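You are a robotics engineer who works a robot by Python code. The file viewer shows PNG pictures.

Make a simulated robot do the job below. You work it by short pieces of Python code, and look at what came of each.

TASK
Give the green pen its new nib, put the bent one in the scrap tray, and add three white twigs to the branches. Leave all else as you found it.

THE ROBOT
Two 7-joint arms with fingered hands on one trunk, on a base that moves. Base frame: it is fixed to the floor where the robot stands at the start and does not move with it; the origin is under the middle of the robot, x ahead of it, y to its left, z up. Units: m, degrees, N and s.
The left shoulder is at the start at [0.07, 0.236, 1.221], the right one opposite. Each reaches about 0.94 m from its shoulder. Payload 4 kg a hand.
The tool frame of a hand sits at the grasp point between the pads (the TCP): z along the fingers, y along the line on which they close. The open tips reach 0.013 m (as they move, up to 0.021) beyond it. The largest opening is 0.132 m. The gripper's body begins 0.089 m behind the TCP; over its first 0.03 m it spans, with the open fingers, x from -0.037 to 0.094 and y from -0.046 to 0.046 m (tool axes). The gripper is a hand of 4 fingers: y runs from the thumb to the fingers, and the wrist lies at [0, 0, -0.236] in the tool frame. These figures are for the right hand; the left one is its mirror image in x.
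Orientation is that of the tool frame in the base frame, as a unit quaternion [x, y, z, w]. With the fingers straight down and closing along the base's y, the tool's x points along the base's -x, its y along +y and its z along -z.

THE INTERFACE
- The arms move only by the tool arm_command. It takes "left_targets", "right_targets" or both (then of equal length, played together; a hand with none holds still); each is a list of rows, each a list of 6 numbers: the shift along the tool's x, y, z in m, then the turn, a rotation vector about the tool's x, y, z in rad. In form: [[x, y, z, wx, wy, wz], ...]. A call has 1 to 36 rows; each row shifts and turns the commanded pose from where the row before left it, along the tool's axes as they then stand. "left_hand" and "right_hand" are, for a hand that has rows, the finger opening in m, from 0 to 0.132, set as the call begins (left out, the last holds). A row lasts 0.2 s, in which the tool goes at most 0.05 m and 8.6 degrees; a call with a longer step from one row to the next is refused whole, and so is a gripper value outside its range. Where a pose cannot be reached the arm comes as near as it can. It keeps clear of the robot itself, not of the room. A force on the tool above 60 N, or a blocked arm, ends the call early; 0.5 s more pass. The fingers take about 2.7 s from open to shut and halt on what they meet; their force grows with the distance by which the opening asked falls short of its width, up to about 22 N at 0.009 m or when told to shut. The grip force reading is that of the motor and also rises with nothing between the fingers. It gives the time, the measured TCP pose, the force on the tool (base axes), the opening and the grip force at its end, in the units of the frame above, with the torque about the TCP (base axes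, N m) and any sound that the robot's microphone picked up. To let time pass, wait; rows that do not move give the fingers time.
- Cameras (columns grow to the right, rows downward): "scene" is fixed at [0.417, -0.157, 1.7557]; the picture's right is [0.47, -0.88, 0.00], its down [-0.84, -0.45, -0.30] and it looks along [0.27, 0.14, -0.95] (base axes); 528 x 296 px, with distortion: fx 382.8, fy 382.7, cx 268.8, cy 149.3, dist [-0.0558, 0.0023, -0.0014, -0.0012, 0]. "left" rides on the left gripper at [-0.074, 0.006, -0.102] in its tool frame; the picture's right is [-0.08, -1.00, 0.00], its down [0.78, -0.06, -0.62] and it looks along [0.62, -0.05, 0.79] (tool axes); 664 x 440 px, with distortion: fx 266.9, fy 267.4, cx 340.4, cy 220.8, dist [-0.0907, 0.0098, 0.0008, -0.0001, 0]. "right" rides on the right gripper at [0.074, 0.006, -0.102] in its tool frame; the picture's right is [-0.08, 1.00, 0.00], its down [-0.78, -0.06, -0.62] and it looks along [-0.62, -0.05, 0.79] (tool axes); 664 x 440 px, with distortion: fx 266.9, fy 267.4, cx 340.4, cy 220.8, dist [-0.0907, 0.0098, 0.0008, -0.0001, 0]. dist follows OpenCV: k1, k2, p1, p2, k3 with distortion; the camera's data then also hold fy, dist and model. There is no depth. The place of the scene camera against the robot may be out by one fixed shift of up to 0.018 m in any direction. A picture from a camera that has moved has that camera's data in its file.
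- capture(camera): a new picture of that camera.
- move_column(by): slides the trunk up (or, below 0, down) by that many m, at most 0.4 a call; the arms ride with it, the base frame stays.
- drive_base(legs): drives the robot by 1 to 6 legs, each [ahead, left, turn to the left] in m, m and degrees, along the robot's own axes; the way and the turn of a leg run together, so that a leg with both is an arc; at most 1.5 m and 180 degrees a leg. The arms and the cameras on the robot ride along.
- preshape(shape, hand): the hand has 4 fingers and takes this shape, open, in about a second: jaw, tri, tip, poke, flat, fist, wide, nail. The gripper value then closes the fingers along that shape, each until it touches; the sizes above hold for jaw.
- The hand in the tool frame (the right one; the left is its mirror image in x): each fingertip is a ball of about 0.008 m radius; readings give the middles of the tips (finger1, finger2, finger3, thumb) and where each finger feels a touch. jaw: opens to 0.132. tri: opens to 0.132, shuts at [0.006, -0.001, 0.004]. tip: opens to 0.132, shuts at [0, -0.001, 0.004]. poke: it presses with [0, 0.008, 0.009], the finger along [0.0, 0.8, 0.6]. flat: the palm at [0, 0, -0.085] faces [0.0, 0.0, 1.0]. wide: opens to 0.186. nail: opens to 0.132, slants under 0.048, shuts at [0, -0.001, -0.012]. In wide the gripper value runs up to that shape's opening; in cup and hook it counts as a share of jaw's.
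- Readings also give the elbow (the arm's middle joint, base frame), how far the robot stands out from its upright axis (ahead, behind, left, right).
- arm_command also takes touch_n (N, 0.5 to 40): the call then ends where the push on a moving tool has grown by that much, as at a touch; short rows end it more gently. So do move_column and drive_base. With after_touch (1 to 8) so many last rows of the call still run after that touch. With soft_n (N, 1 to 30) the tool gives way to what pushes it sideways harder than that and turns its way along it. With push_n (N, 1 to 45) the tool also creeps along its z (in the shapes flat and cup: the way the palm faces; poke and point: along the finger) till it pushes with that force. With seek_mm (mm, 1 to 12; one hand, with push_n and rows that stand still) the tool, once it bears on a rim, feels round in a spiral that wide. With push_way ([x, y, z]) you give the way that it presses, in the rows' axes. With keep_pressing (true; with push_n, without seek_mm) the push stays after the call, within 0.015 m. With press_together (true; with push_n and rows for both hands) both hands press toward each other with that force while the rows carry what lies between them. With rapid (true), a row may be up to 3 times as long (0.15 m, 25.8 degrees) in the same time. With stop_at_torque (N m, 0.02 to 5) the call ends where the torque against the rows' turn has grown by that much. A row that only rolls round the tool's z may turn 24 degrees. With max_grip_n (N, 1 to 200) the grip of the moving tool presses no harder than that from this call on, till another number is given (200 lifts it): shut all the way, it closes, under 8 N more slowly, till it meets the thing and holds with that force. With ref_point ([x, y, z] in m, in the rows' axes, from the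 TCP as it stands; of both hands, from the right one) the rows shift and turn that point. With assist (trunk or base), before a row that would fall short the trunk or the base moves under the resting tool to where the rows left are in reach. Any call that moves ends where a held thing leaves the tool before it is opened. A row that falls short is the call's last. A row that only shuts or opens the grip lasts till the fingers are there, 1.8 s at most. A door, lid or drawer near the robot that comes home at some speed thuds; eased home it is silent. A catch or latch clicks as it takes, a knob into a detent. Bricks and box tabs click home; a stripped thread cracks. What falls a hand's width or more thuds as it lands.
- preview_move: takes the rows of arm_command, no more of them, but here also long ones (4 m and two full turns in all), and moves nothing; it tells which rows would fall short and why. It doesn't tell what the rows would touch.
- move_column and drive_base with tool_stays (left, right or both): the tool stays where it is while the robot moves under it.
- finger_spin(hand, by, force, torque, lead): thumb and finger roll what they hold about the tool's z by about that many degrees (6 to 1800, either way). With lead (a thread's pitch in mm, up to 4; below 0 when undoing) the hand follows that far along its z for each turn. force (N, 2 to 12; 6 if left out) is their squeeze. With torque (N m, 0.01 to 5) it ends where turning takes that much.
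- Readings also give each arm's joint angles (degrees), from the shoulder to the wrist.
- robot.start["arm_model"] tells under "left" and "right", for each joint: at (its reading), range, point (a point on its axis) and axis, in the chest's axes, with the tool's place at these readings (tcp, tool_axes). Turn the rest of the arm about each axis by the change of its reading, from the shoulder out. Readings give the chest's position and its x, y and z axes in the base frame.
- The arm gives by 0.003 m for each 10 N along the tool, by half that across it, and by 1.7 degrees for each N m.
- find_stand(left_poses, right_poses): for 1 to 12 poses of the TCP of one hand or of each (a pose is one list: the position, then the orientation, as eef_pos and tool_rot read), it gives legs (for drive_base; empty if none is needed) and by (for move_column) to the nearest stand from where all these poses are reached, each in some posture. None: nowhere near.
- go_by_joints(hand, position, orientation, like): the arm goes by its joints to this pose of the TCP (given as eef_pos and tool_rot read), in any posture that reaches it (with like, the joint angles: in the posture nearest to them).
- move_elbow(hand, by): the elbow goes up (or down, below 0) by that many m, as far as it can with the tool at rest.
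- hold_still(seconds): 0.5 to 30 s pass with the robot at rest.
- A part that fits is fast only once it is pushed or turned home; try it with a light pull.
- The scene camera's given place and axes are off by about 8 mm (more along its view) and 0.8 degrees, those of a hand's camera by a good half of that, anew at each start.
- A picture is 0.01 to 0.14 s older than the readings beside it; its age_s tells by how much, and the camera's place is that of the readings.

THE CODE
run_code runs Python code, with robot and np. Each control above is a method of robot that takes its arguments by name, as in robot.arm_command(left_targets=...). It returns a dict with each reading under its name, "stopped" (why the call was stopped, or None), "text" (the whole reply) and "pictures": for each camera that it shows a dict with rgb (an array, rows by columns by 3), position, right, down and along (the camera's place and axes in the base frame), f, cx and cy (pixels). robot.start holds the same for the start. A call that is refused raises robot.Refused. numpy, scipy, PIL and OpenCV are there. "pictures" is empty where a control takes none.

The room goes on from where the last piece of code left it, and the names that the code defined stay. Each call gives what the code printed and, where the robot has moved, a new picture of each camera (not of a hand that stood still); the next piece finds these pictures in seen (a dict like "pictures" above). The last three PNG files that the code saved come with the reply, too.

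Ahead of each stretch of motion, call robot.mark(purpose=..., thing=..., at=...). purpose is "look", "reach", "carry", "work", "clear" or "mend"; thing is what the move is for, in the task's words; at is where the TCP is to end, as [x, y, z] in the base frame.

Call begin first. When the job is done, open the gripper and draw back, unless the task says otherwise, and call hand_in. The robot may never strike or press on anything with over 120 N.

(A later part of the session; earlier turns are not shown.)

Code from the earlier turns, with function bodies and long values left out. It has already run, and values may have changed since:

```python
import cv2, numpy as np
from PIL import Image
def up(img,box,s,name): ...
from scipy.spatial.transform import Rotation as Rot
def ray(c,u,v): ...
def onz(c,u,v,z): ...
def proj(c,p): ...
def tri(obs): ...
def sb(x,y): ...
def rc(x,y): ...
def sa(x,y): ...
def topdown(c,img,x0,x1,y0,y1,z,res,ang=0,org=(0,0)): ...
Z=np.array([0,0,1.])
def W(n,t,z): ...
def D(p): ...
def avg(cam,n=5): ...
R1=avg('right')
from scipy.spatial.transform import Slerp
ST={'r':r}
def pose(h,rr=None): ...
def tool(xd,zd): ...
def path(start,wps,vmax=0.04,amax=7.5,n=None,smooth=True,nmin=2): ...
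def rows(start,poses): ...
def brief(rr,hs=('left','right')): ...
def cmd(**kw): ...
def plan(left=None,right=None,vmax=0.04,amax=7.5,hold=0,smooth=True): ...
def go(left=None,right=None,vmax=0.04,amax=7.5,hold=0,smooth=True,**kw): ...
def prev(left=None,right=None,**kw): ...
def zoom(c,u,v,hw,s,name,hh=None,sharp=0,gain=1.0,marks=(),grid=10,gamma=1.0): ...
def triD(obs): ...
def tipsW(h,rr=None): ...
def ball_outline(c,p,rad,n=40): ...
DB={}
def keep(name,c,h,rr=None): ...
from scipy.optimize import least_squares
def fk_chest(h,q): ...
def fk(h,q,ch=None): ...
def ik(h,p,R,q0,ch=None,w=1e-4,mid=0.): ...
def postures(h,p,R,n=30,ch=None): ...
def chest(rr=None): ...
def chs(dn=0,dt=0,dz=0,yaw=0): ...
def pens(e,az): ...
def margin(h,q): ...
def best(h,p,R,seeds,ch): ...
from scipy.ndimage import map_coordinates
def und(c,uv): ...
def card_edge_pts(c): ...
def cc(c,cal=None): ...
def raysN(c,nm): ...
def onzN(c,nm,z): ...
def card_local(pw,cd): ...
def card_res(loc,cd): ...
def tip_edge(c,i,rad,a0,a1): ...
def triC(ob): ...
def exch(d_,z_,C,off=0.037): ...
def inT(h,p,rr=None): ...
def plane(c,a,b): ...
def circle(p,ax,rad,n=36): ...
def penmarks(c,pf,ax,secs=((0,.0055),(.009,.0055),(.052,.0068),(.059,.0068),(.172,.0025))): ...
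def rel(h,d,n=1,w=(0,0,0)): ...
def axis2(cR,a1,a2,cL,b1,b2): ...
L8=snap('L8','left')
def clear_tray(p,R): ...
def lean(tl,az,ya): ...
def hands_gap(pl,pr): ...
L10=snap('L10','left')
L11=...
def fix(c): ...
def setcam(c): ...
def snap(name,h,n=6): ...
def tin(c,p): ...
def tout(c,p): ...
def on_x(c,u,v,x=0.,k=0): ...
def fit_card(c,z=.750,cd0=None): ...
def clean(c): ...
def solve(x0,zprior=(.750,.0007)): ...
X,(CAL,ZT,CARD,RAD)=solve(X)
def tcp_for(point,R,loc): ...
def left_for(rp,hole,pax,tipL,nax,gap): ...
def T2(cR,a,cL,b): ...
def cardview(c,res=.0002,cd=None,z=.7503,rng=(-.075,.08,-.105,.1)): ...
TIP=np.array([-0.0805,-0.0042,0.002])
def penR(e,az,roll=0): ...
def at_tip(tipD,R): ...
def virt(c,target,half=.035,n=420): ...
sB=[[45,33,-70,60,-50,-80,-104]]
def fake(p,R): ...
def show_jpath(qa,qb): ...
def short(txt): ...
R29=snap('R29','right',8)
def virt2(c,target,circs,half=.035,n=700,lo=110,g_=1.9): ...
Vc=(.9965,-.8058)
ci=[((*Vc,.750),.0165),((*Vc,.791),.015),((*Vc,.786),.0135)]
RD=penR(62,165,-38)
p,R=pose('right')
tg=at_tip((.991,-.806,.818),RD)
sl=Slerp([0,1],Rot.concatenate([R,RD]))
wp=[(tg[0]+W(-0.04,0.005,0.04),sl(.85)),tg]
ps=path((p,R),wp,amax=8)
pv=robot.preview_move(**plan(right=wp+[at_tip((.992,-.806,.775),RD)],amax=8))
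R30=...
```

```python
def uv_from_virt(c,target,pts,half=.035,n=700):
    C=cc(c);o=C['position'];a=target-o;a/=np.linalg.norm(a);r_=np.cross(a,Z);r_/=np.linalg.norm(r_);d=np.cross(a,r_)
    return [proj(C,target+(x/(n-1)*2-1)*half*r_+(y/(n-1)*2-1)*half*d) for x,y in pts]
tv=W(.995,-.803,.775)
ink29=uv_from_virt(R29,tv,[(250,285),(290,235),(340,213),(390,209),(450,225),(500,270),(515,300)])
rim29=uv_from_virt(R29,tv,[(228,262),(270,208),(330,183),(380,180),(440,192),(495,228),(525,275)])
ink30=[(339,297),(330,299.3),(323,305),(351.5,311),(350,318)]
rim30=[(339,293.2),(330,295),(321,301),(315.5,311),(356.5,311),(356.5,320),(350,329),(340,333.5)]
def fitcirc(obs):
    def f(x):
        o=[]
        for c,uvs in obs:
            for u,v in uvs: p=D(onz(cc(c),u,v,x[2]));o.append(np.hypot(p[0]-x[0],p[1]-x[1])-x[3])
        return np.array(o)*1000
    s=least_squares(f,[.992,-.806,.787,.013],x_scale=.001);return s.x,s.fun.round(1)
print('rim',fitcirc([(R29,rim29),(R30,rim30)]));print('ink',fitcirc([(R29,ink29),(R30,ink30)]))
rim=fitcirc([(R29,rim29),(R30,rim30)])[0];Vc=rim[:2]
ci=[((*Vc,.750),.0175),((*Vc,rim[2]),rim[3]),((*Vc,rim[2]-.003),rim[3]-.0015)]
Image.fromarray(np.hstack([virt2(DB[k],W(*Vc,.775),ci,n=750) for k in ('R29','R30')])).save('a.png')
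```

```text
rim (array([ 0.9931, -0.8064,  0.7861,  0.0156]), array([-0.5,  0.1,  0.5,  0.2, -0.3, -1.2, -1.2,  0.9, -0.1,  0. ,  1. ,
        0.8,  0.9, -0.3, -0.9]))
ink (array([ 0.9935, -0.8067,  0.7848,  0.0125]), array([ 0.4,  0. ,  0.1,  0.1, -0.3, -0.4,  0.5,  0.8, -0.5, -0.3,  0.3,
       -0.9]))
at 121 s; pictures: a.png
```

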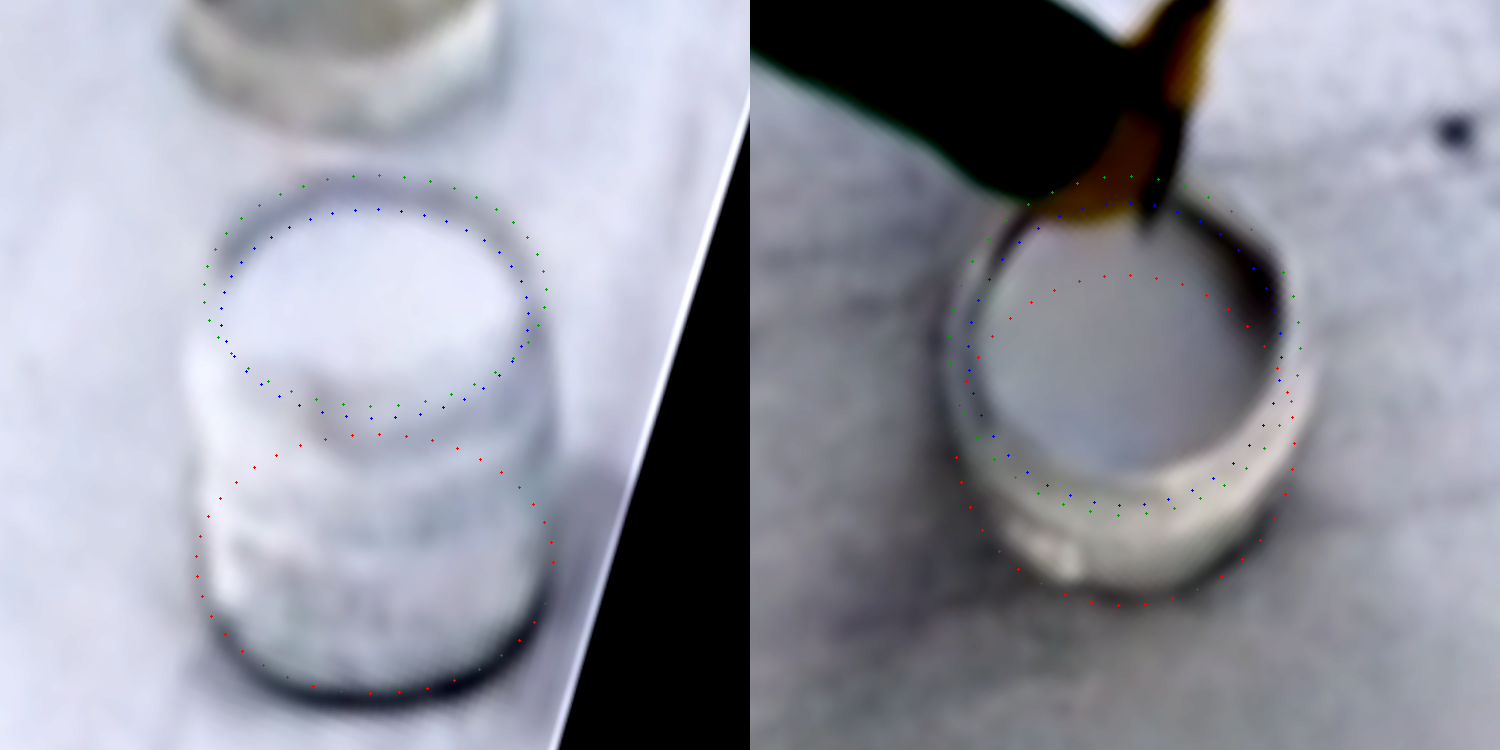

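```python
cur=R30['pose'];Rn=cur[1]
ps=[at_tip((.994,-.8052,z),Rn) for z in (.812,.805,.799,.794,.789,.785,.781,.7785,.7768)]
robot.mark(purpose='work',thing='white ink',at=list(ps[-1][0]))
rr=cmd(right_targets=rows(cur,ps)+[[0.]*6]*2,touch_n=1.5);brief(rr,['right'])
R31=snap('R31','right',10);print(D(tout(R31,TIP)))
zoom(R31,350,305,35,14,'c.png',gamma=1.4,sharp=1)
```

```text
t 124.4 stopped: None
right D [ 1.0258 -0.8171  0.8495] x [ 0.455 -0.123  0.882] z [ 0.51  -0.776 -0.371] F [-1.04 -0.29 -0.1 ] tq [0.05, 0.02, 0.0] gap 0.0081 gf 22.3 q [58.9, 24.9, -99.9, 31.9, -13.4, -56.7, -152.1]
  > left_mean force: [0.11, -0.17, -0.25]
  > right_mean force: [-0.2, 0.1, -0.47]
  > right_touch: [[0.023, 0.0032, 0.0024], [-0.0002, 0.0045, 0.0021], [-0.0255, 0.0049, 0.0023], [0.0001, -0.0067, 0.0021]]
  > right joints allow a turn about the tool's z of: [360.0, -50.0]
[ 0.9937 -0.8059  0.777 ]
zoom c.png px = 315 + X/14, 270 + Y/14
at 124 s; pictures: scene, right, c.png
```

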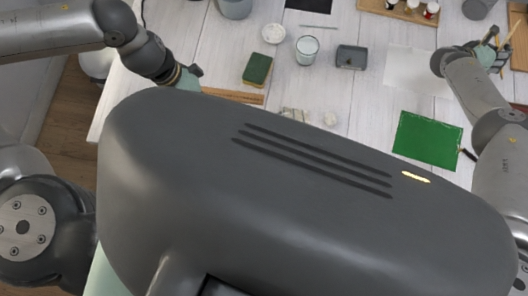

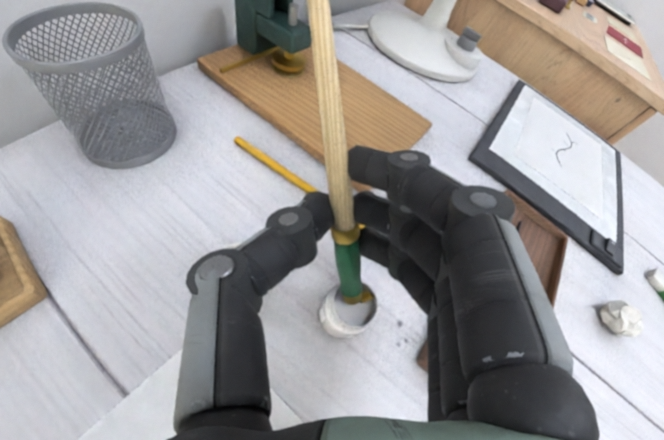

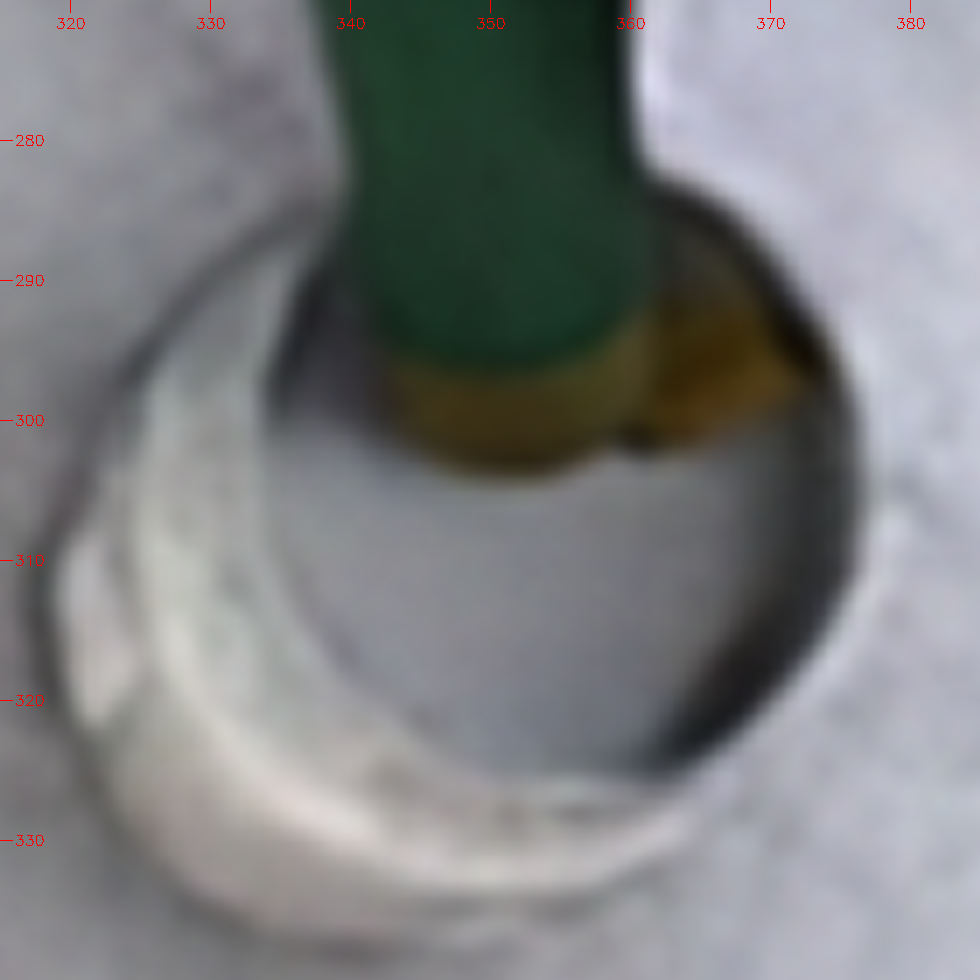

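```python
cur=R31['pose'];Rn=cur[1]
ps=[at_tip((.9937,-.8059,z),Rn) for z in (.779,.782,.785,.788,.792,.797,.802,.805)]
robot.mark(purpose='carry',thing='green pen with white ink',at=list(ps[-1][0]))
rr=cmd(right_targets=rows(cur,ps)+[[0.]*6]*4);brief(rr,['right'])
R32=snap('R32','right',10);print(D(tout(R32,TIP)))
zoom(R32,350,305,30,16,'c.png',gamma=1.2,sharp=1)
```

```text
t 126.8 stopped: None
right D [ 1.0234 -0.8162  0.8785] x [ 0.455 -0.123  0.882] z [ 0.51  -0.776 -0.371] F [ 0.04 -0.85 -0.2 ] tq [0.03, 0.0, 0.0] gap 0.0081 gf 22.1 q [62.0, 30.6, -99.2, 43.0, -17.2, -61.6, -150.8]
  > left_mean force: [-0.14, 0.22, -0.25]
  > right_mean force: [-0.25, 0.02, -0.33]
  > right_touch: [[0.0231, 0.0032, 0.0032], [-0.0001, 0.0036, 0.0015], [-0.0246, 0.0047, 0.0028], [-0.0005, -0.0077, 0.0028]]
  > right joints allow a turn about the tool's z of: [360.0, -70.0]
[ 0.9925 -0.8055  0.805 ]
zoom c.png px = 320 + X/16, 275 + Y/16
at 127 s; pictures: scene, right, c.png
```

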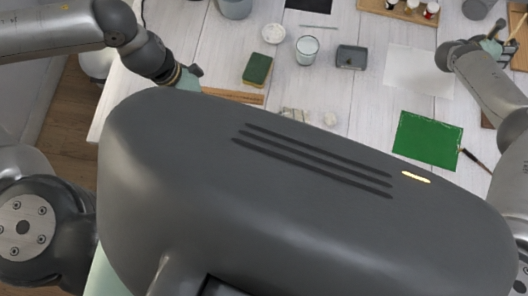

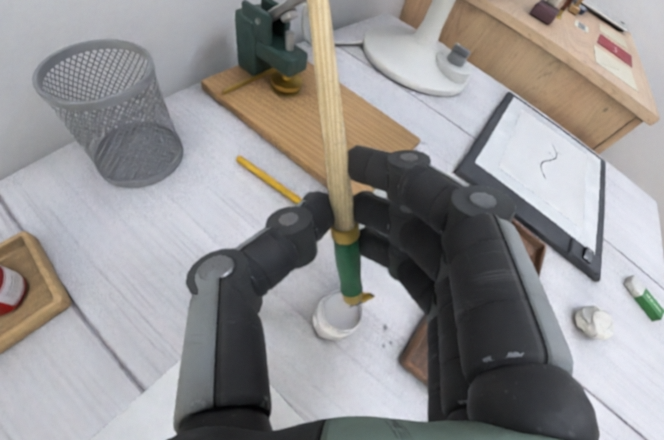

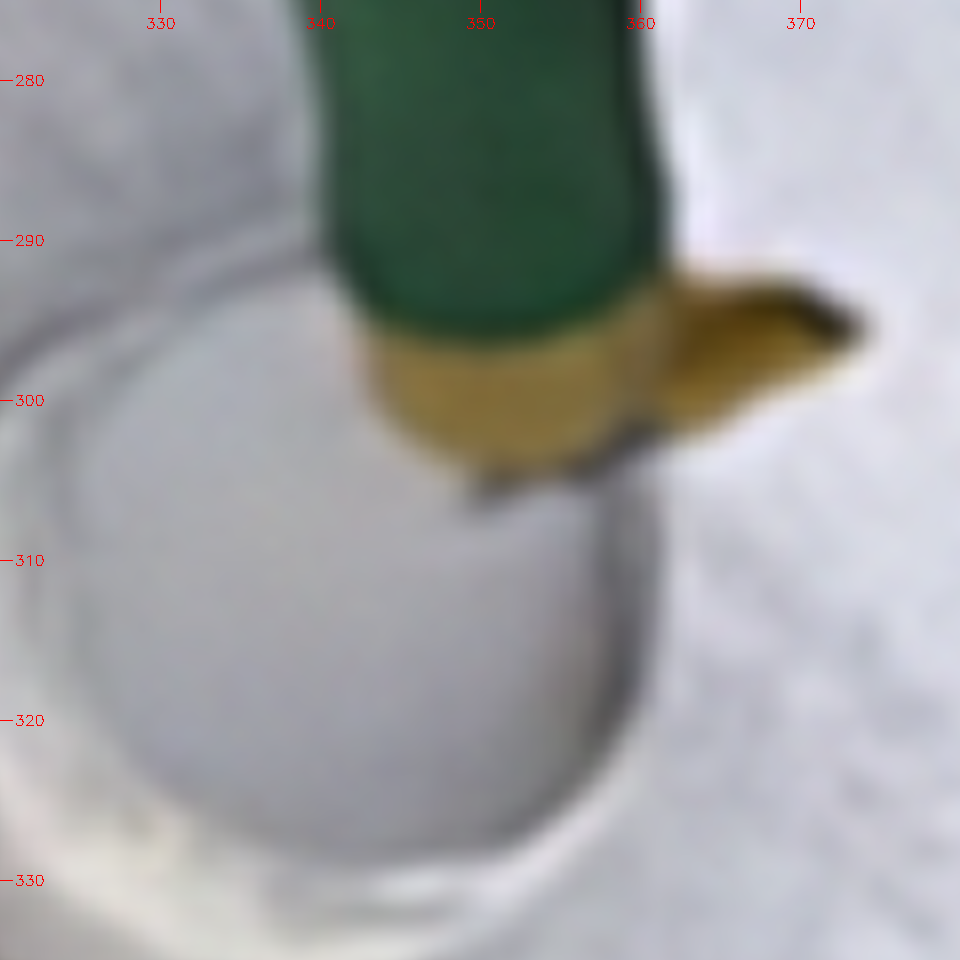

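```python
R32=snap('R32','right',25)
a=zoom(R30,355,303,16,22,None,hh=12);b=zoom(R32,355,303,16,22,None,hh=12)
Image.fromarray(np.hstack([a,b])).save('a.png')
a=zoom(R29,462,108,22,16,None,sharp=1);b=zoom(R1,467,112,22,16,None,sharp=1)
Image.fromarray(np.hstack([a,b])).save('b.png')
t=[]
for k in ('L11','L10'):
    u=proj(cc(DB[k]),W(1.022,-0.18,.77));print(k,u)
a=zoom(L11,583,355,40,9,None,sharp=1);b=zoom(L10,95,398,40,9,None,sharp=1)
Image.fromarray(np.hstack([a,b])).save('c.png')
```

```text
zoom None px = 339 + X/22, 291 + Y/22
zoom None px = 339 + X/22, 291 + Y/22
zoom None px = 440 + X/16, 86 + Y/16
zoom None px = 445 + X/16, 90 + Y/16
L11 [583.4027 355.6242]
L10 [ 98.1849 416.05  ]
zoom None px = 543 + X/9, 315 + Y/9
zoom None px = 55 + X/9, 358 + Y/9
at 127 s; pictures: a.png, b.png, c.png
```

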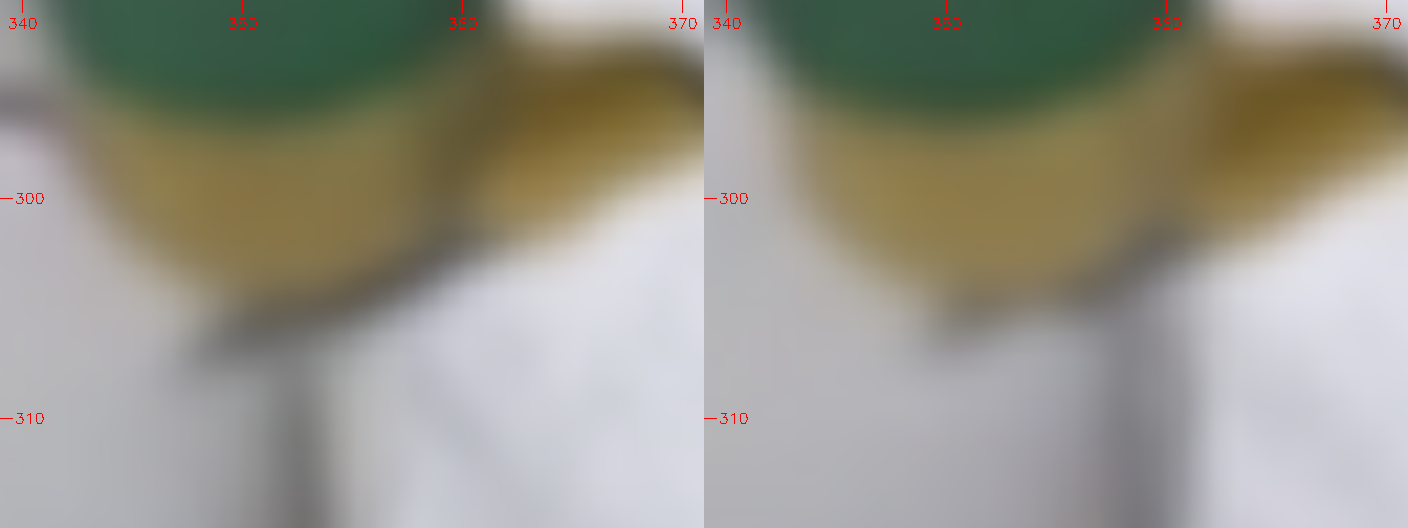

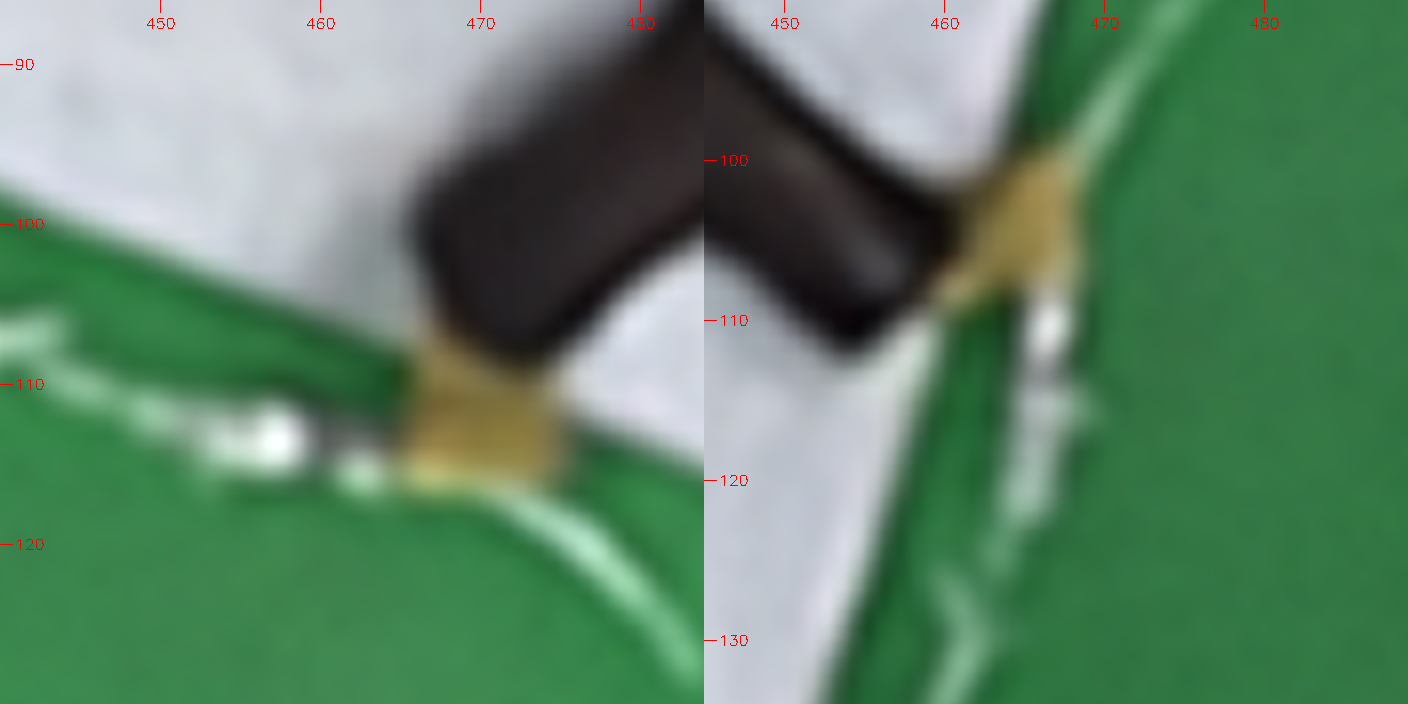

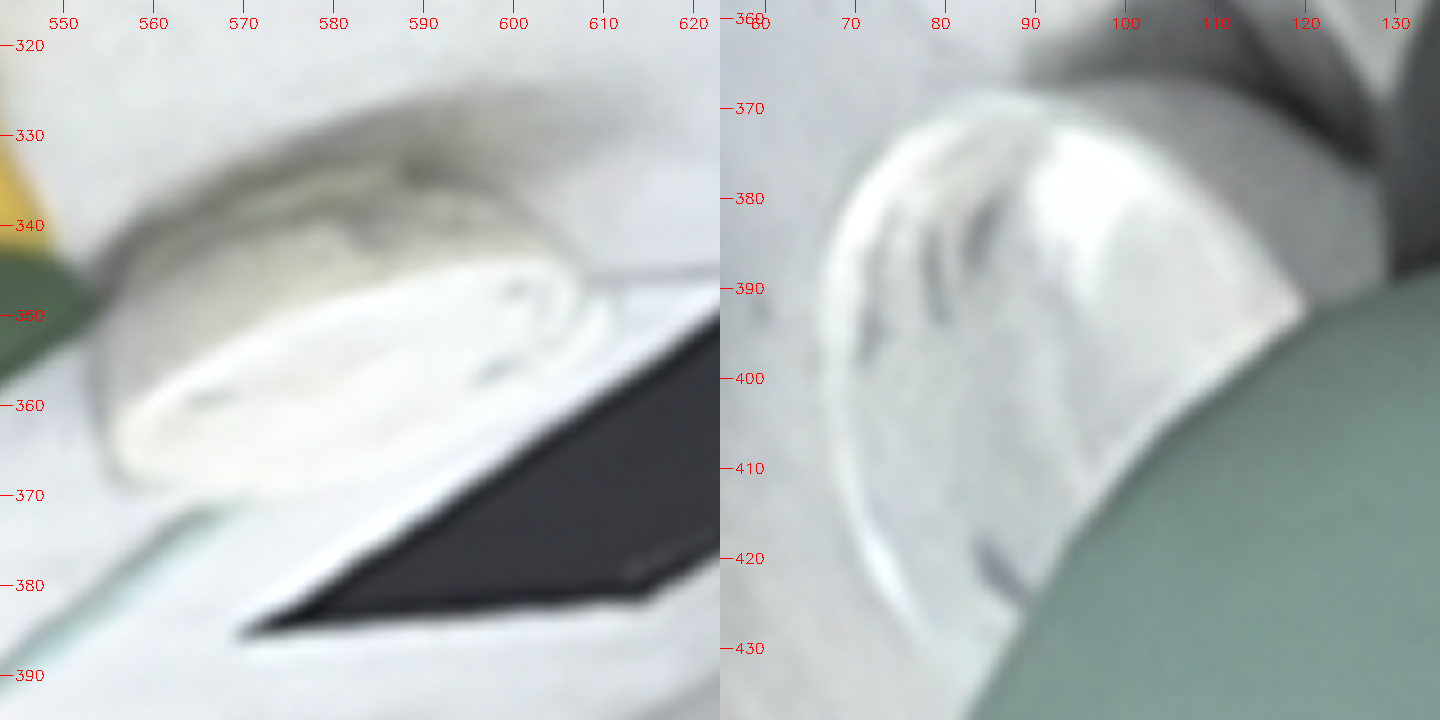

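```python
CD=X[26:29].copy()
def cardD(a,b,z=.7503): 
    c_,s_=np.cos(CD[2]),np.sin(CD[2]);return np.array([CD[0]+a*c_-b*s_,CD[1]+a*s_+b*c_,z])
def toCard(pD):
    c_,s_=np.cos(CD[2]),np.sin(CD[2]);d=np.array(pD[:2])-CD[:2];return np.array([d[0]*c_+d[1]*s_,-d[0]*s_+d[1]*c_])
RW=penR(50,100)
tg=at_tip(cardD(.062,.027,.762),RW);cur=R32['pose'];sl=Slerp([0,1],Rot.concatenate([cur[1],RW]))
wp=[at_tip((.975,-.785,.825),sl(.1)),at_tip(cardD(.075,.012,.795),sl(.95)),tg]
ps=path(cur,wp,vmax=.03,amax=6);print(len(ps),[D(q[0]+q[1].apply(TIP)).round(3) for q in ps])
ext=[at_tip(cardD(.048,.014,.748),RW),at_tip(cardD(.048,-.05,.748),RW)]
pv=robot.preview_move(right_targets=rows(cur,ps+ext));print(short(pv['text']))
if 'every row' in pv['text']:
    robot.mark(purpose='carry',thing='green pen to the branches',at=list(tg[0]))
    rr=cmd(right_targets=rows(cur,ps)+[[0.]*6]);brief(rr,['right']);print(D(rr['right_elbow']),D(rr['chest position']))
    R33=snap('R33','right',12);print(D(tout(R33,TIP)))
    zoom(R33,350,305,35,14,'c.png',sharp=1,marks=[proj(cc(R33),tout(R33,TIP))])
    Image.fromarray(cardview(R33,rng=(0,.09,-.105,.1),res=.00014)).save('a.png')
```

```text
11 [array([ 0.987, -0.799,  0.811]), array([ 0.975, -0.786,  0.819]), array([ 0.956, -0.767,  0.82 ]), array([ 0.936, -0.749,  0.815]), array([ 0.916, -0.73 ,  0.81 ]), array([ 0.897, -0.712,  0.805]), array([ 0.878, -0.694,  0.801]), array([ 0.86 , -0.677,  0.796]), array([ 0.847, -0.662,  0.785]), array([ 0.839, -0.653,  0.77 ]), array([ 0.836, -0.649,  0.762])]
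every row is in reach
t 130.1 stopped: None
right D [ 0.8397 -0.7002  0.8242] x [ 0.118 -0.63   0.768] z [ 0.137 -0.755 -0.641] F [-0.29  1.04  0.8 ] tq [-0.01, 0.01, 0.01] gap 0.0081 gf 21.8 q [29.6, 31.4, -44.7, 76.2, -33.0, -99.3, -128.9]
  > right_touch: [[0.0235, 0.0018, 0.0031], [-0.0003, 0.0041, 0.0023], [-0.0245, 0.005, 0.0023], [0.0003, -0.0071, 0.0015]]
  > right joints allow a turn about the tool's z of: [360.0, -80.0]
[ 0.5124 -0.6861  1.0787] [ 0.2761 -0.2893  1.336 ]
[ 0.8359 -0.65    0.7609]
zoom c.png px = 315 + X/14, 270 + Y/14
at 130 s; pictures: scene, right, c.png, a.png
```

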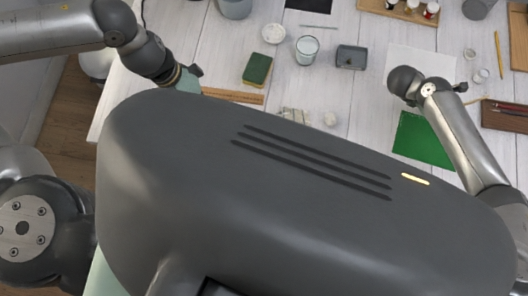

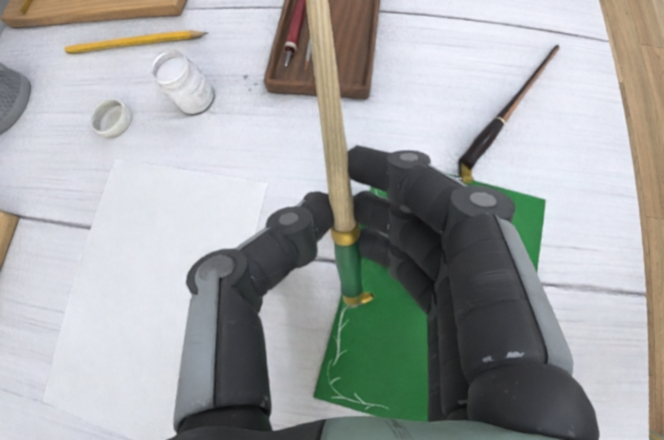

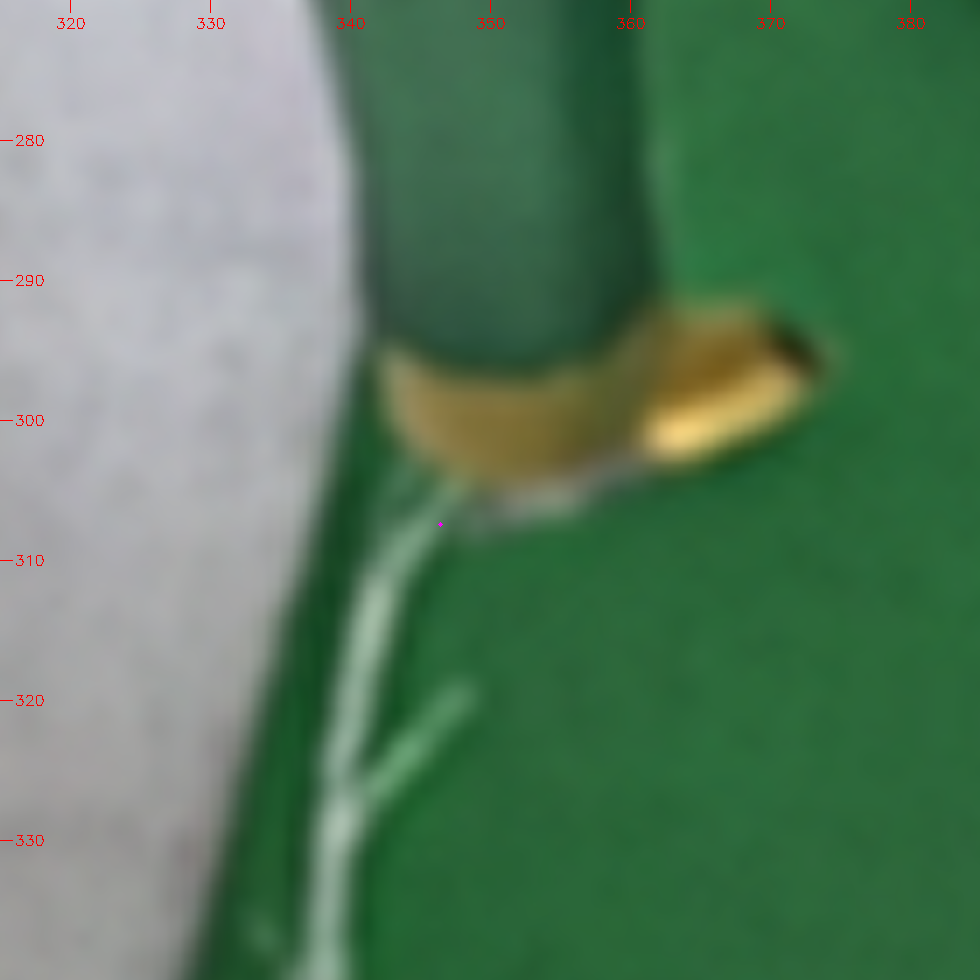

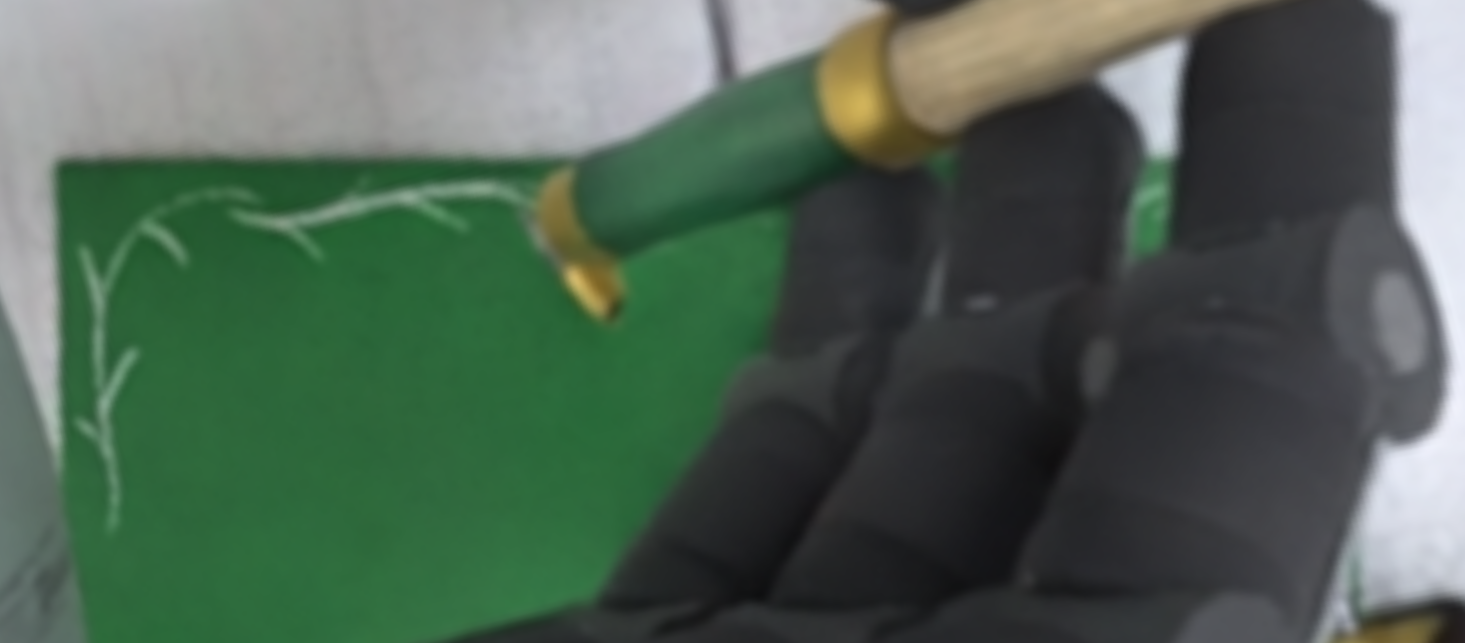

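```python
def branch_pts(c,bs,a0=.052,a1=.0665):
    """brightest ridge across the top branch at the given b's"""
    out=[];C=cc(c);g=c['rgb'].astype(np.float32)[...,0]
    for b in bs:
        aa=np.arange(a0,a1,.0001);uv=proj(C,np.array([W(*cardD(a,b)) for a in aa]));v=map_coordinates(g,[uv[:,1],uv[:,0]],order=3)
        out.append((round(b,4),round(aa[np.argmax(v)],4),int(v.max())))
    return out
print(branch_pts(R33,[.040,.036,.033,.031,.029]))
print(branch_pts(L8,np.arange(.036,-.062,-.004),a1=.066))
cur=R33['pose'];Rn=cur[1]
s1=(.0636,.0315)
zs=[.758,.756,.7548]+list(np.arange(.7542,.7468,-.0004))
ps=[at_tip(cardD(*s1,z),Rn) for z in zs];print(len(ps))
robot.mark(purpose='work',thing='first white twig',at=list(at_tip(cardD(*s1),Rn)[0]))
rr=cmd(right_targets=rows(cur,ps),touch_n=0.6);brief(rr,['right'])
R34=snap('R34','right',12);tp=D(tout(R34,TIP));print(tp,toCard(tp))
zoom(R34,350,305,25,20,'c.png',sharp=1,marks=[proj(cc(R34),tout(R34,TIP))]);
```

```text
[(0.04, np.float64(0.0633), 114), (0.036, np.float64(0.0636), 115), (0.033, np.float64(0.0636), 132), (0.031, np.float64(0.0636), 117), (0.029, np.float64(0.063), 103)]
[(np.float64(0.036), np.float64(0.0624), 132), (np.float64(0.032), np.float64(0.0628), 133), (np.float64(0.028), np.float64(0.0625), 129), (np.float64(0.024), np.float64(0.066), 108), (np.float64(0.02), np.float64(0.066), 109), (np.float64(0.016), np.float64(0.066), 101), (np.float64(0.012), np.float64(0.0588), 118), (np.float64(0.008), np.float64(0.0592), 133), (np.float64(0.004), np.float64(0.0597), 121), (np.float64(0.0), np.float64(0.0604), 110), (np.float64(-0.004), np.float64(0.0611), 110), (np.float64(-0.008), np.float64(0.0618), 116), (np.float64(-0.012), np.float64(0.0622), 124), (np.float64(-0.016), np.float64(0.0624), 122), (np.float64(-0.02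), np.float64(0.0625), 115), (np.float64(-0.024), np.float64(0.066), 91), (np.float64(-0.028), np.float64(0.0617), 91), (np.float64(-0.032), np.float64(0.0613), 102), (np.float64(-0.036), np.float64(0.0599), 91), (np.float64(-0.04), np.float64(0.066), 92), (np.float64(-0.044), np.float64(0.0588), 100), (np.float64(-0.048), np.float64(0.0584), 115), (np.float64(-0.052), np.float64(0.0586), 121), (np.float64(-0.056), np.float64(0.0593), 100), (np.float64(-0.06), np.float64(0.066), 100)]
22
t 133.9 stopped: stopped in row 16 (right hand): the force on the tool changed by as much as was asked; the commanded pose now lies on the row's line, as far along as the tool got
right D [ 0.8437 -0.695   0.8138] x [ 0.117 -0.63   0.768] z [ 0.134 -0.756 -0.641] F [-0.63  0.31  0.1 ] tq [0.02, -0.02, 0.01] gap 0.0081 gf 21.8 q [30.9, 30.6, -47.0, 73.4, -32.5, -97.8, -127.9]
  > right_touch: [[0.0232, 0.0023, 0.0027], [0.0003, 0.0036, 0.002], [-0.0246, 0.0048, 0.0033], [-0.0001, -0.0072, 0.0017]]
  > right joints allow a turn about the tool's z of: [360.0, -90.0]
  > stopped in row 16 (right hand): the force on the tool changed by as much as was asked; the commanded pose now lies on the row's line, as far along as the tool got
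[ 0.8398 -0.6455  0.7508] [0.0648 0.0311]
zoom c.png px = 325 + X/20, 280 + Y/20
at 134 s; pictures: scene, right, c.png
```

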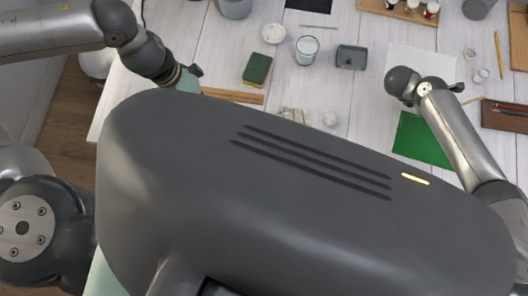

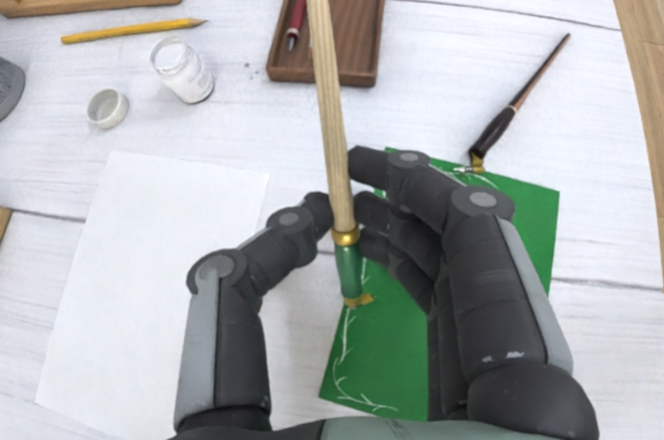

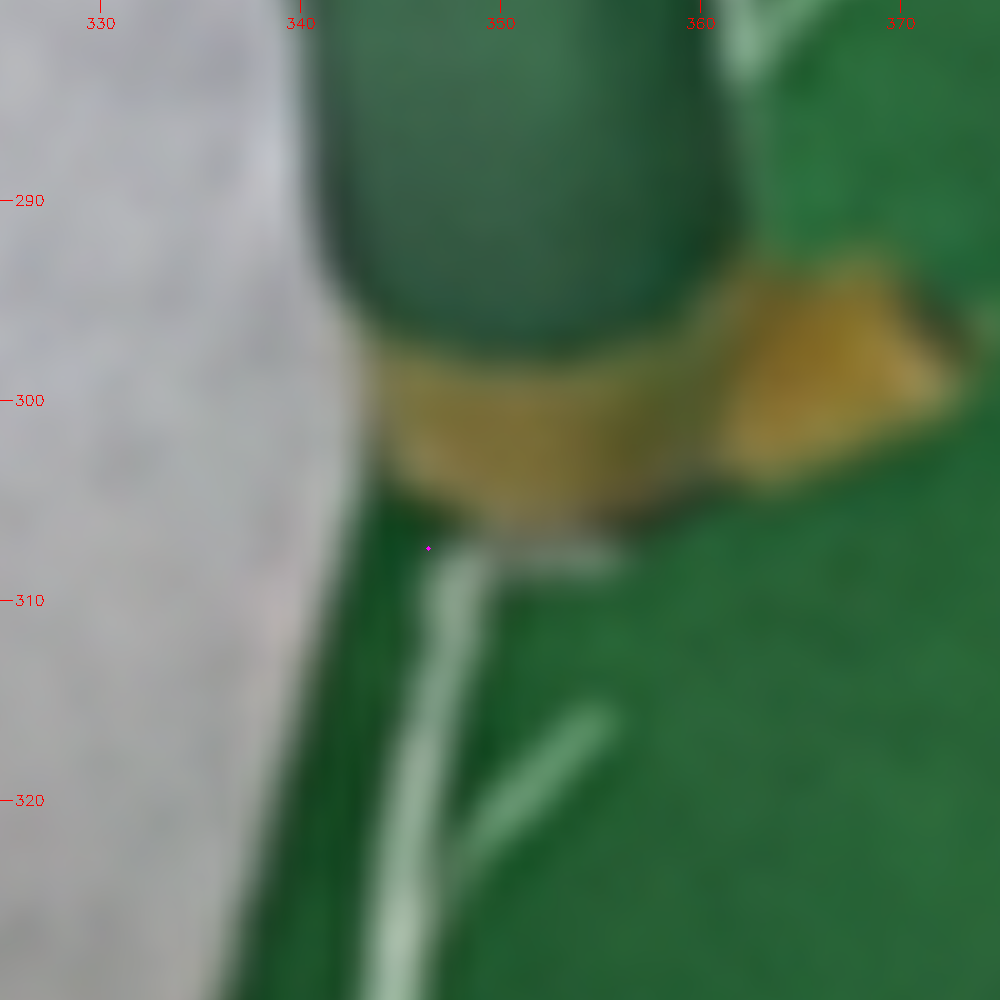

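```python
def cdir(da,db,dz=0): return W(*(cardD(da,db,dz)-cardD(0,0,0)))
def stroke_rows(R,L=.018,press=.0004,ang=53,n=8,lift=.008):
    u=np.array([-np.sin(np.radians(ang)),-np.cos(np.radians(ang))]);ds=[]
    ds.append(cdir(*(u*L*.04),-press))
    for i in range(n): ds.append(cdir(*(u*L*.96/n),0))
    ds.append(cdir(*(u*.0008),.002));ds.append(cdir(0,0,.003));ds.append(cdir(0,0,lift-.005))
    return [[float(x) for x in np.r_[R.inv().apply(d),0,0,0]] for d in ds]
rr=cmd(right_targets=stroke_rows(R34['pose'][1]));brief(rr,['right'])
R35=snap('R35','right',12);tp=D(tout(R35,TIP));print(tp,toCard(tp))
zoom(R35,345,315,35,14,'c.png',sharp=1,marks=[proj(cc(R35),tout(R35,TIP))])
Image.fromarray(cardview(R35,rng=(0,.09,-.105,.1),res=.00014)).save('a.png')
```

```text
t 136.7 stopped: None
right D [ 0.8278 -0.7038  0.8223] x [ 0.117 -0.631  0.767] z [ 0.136 -0.755 -0.641] F [ 0.37  0.83 -0.7 ] tq [-0.02, 0.01, 0.0] gap 0.0081 gf 22.1 q [27.4, 32.6, -43.6, 78.7, -33.6, -99.8, -128.1]
  > right_touch: [[0.0224, 0.003, 0.0032], [0.0006, 0.0038, 0.002], [-0.0245, 0.0051, 0.0019], [0.0001, -0.0068, 0.0026]]
  > right joints allow a turn about the tool's z of: [360.0, -80.0]
[ 0.8233 -0.6538  0.7593] [0.0496 0.0206]
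zoom c.png px = 310 + X/14, 280 + Y/14
at 137 s; pictures: scene, right, c.png, a.png
```

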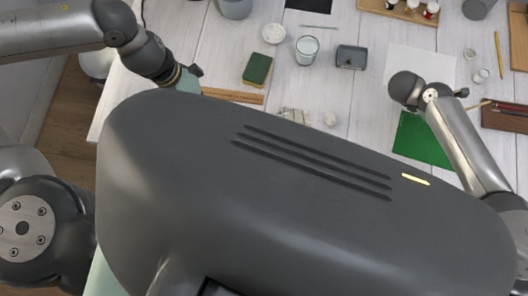

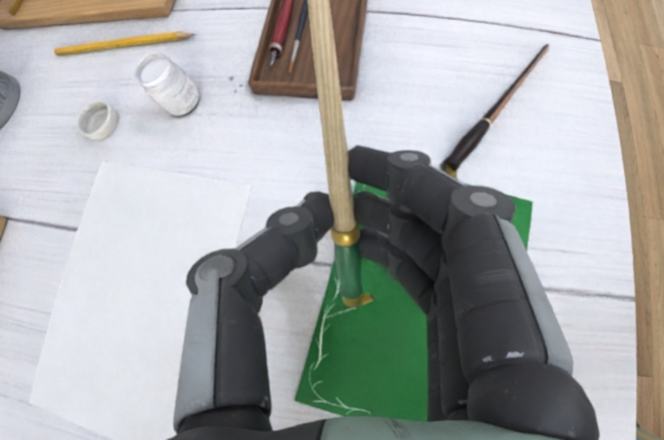

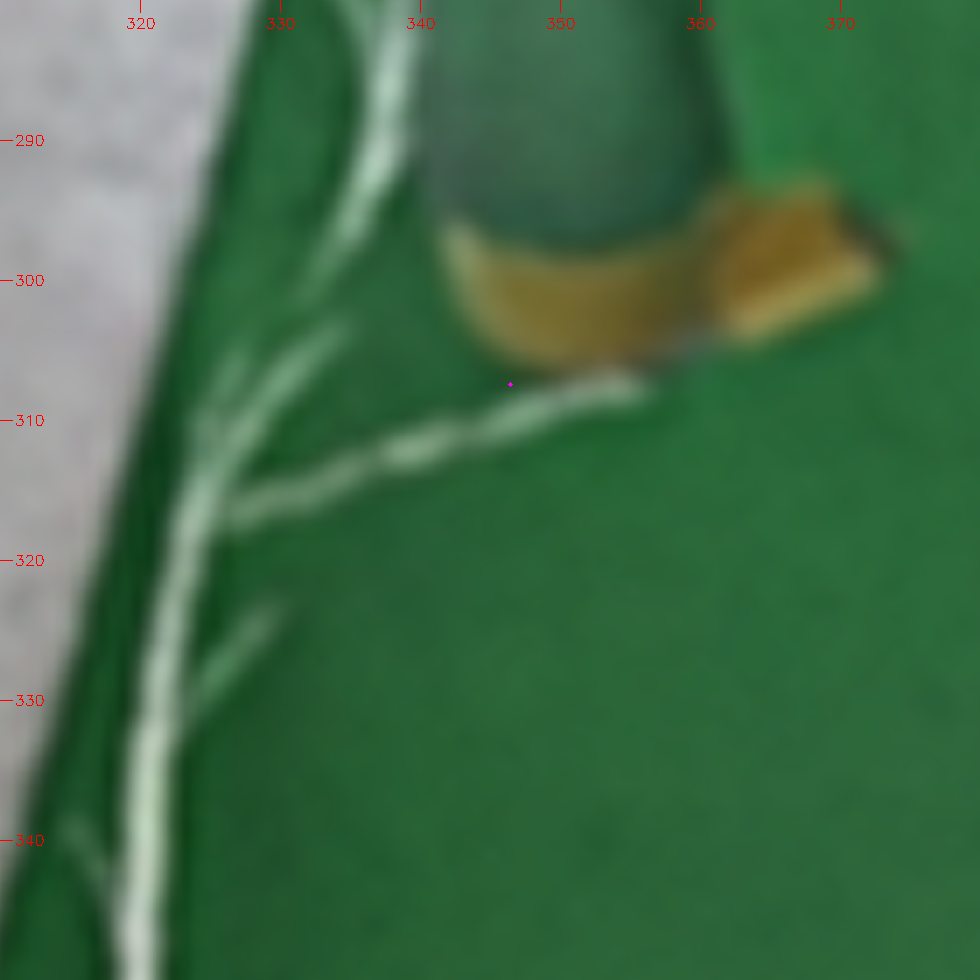

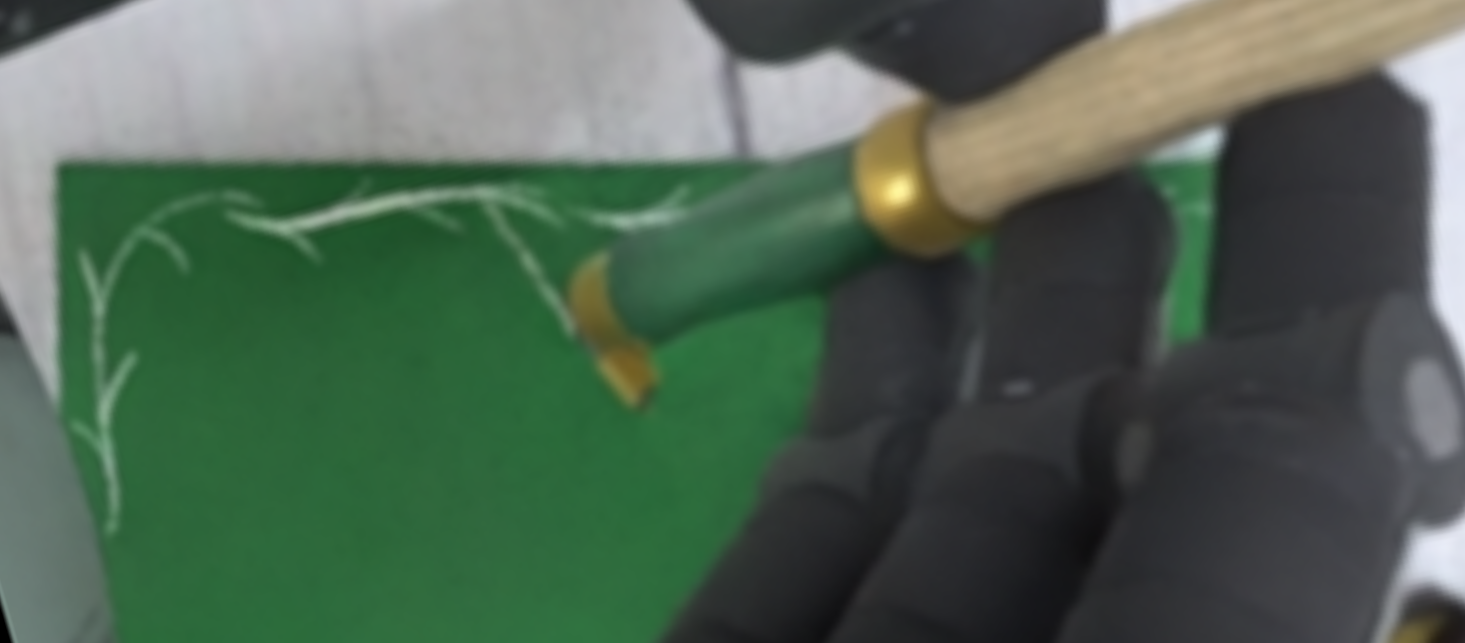

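```python
TIP=np.array([-0.0805,-0.0042,0.0007])
cur=R35['pose'];Rn=cur[1]
s2=(.0625,-.006)
tg=at_tip(cardD(*s2,.7555),Rn)
ps=path(cur,[at_tip(cardD(.060,0.0,.759),Rn),tg],vmax=.008)
robot.mark(purpose='work',thing='second white twig',at=list(at_tip(cardD(*s2),Rn)[0]))
rr=cmd(right_targets=rows(cur,ps)+[[0.]*6]);brief(rr,['right'])
R36=snap('R36','right',12);tp=D(tout(R36,TIP));print(tp,toCard(tp))
below=tout(R36,TIP).copy();below[2]=.7503
zoom(R36,350,315,35,14,'c.png',sharp=1,marks=[proj(cc(R36),tout(R36,TIP)),proj(cc(R36),below)])
Image.fromarray(cardview(R36,rng=(0,.09,-.105,.1),res=.00014)).save('a.png')
print(branch_pts(R36,[.034,.008,.004,.002,0,-.002,-.004,-.006]))
```

```text
t 138.2 stopped: None
right D [ 0.8362 -0.7332  0.8169] x [ 0.117 -0.63   0.768] z [ 0.134 -0.756 -0.641] F [ 0.32  0.   -0.3 ] tq [-0.02, 0.03, -0.02] gap 0.0081 gf 22.2 q [29.2, 34.6, -44.9, 75.3, -34.1, -95.4, -127.9]
  > right_touch: [[0.0232, 0.003, 0.0037], [-0.0003, 0.0043, 0.0024], [-0.0251, 0.0046, 0.0024], [0.0, -0.0068, 0.0018]]
  > right joints allow a turn about the tool's z of: [360.0, -90.0]
[ 0.832  -0.682   0.7548] [ 0.0622 -0.0061]
zoom c.png px = 315 + X/14, 280 + Y/14
[(0.034, np.float64(0.0626), 114), (0.008, np.float64(0.0593), 118), (0.004, np.float64(0.0594), 110), (0.002, np.float64(0.0598), 112), (0, np.float64(0.0603), 122), (-0.002, np.float64(0.0606), 129), (-0.004, np.float64(0.061), 118), (-0.006, np.float64(0.0611), 115)]
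at 138 s; pictures: scene, right, c.png, a.png
```

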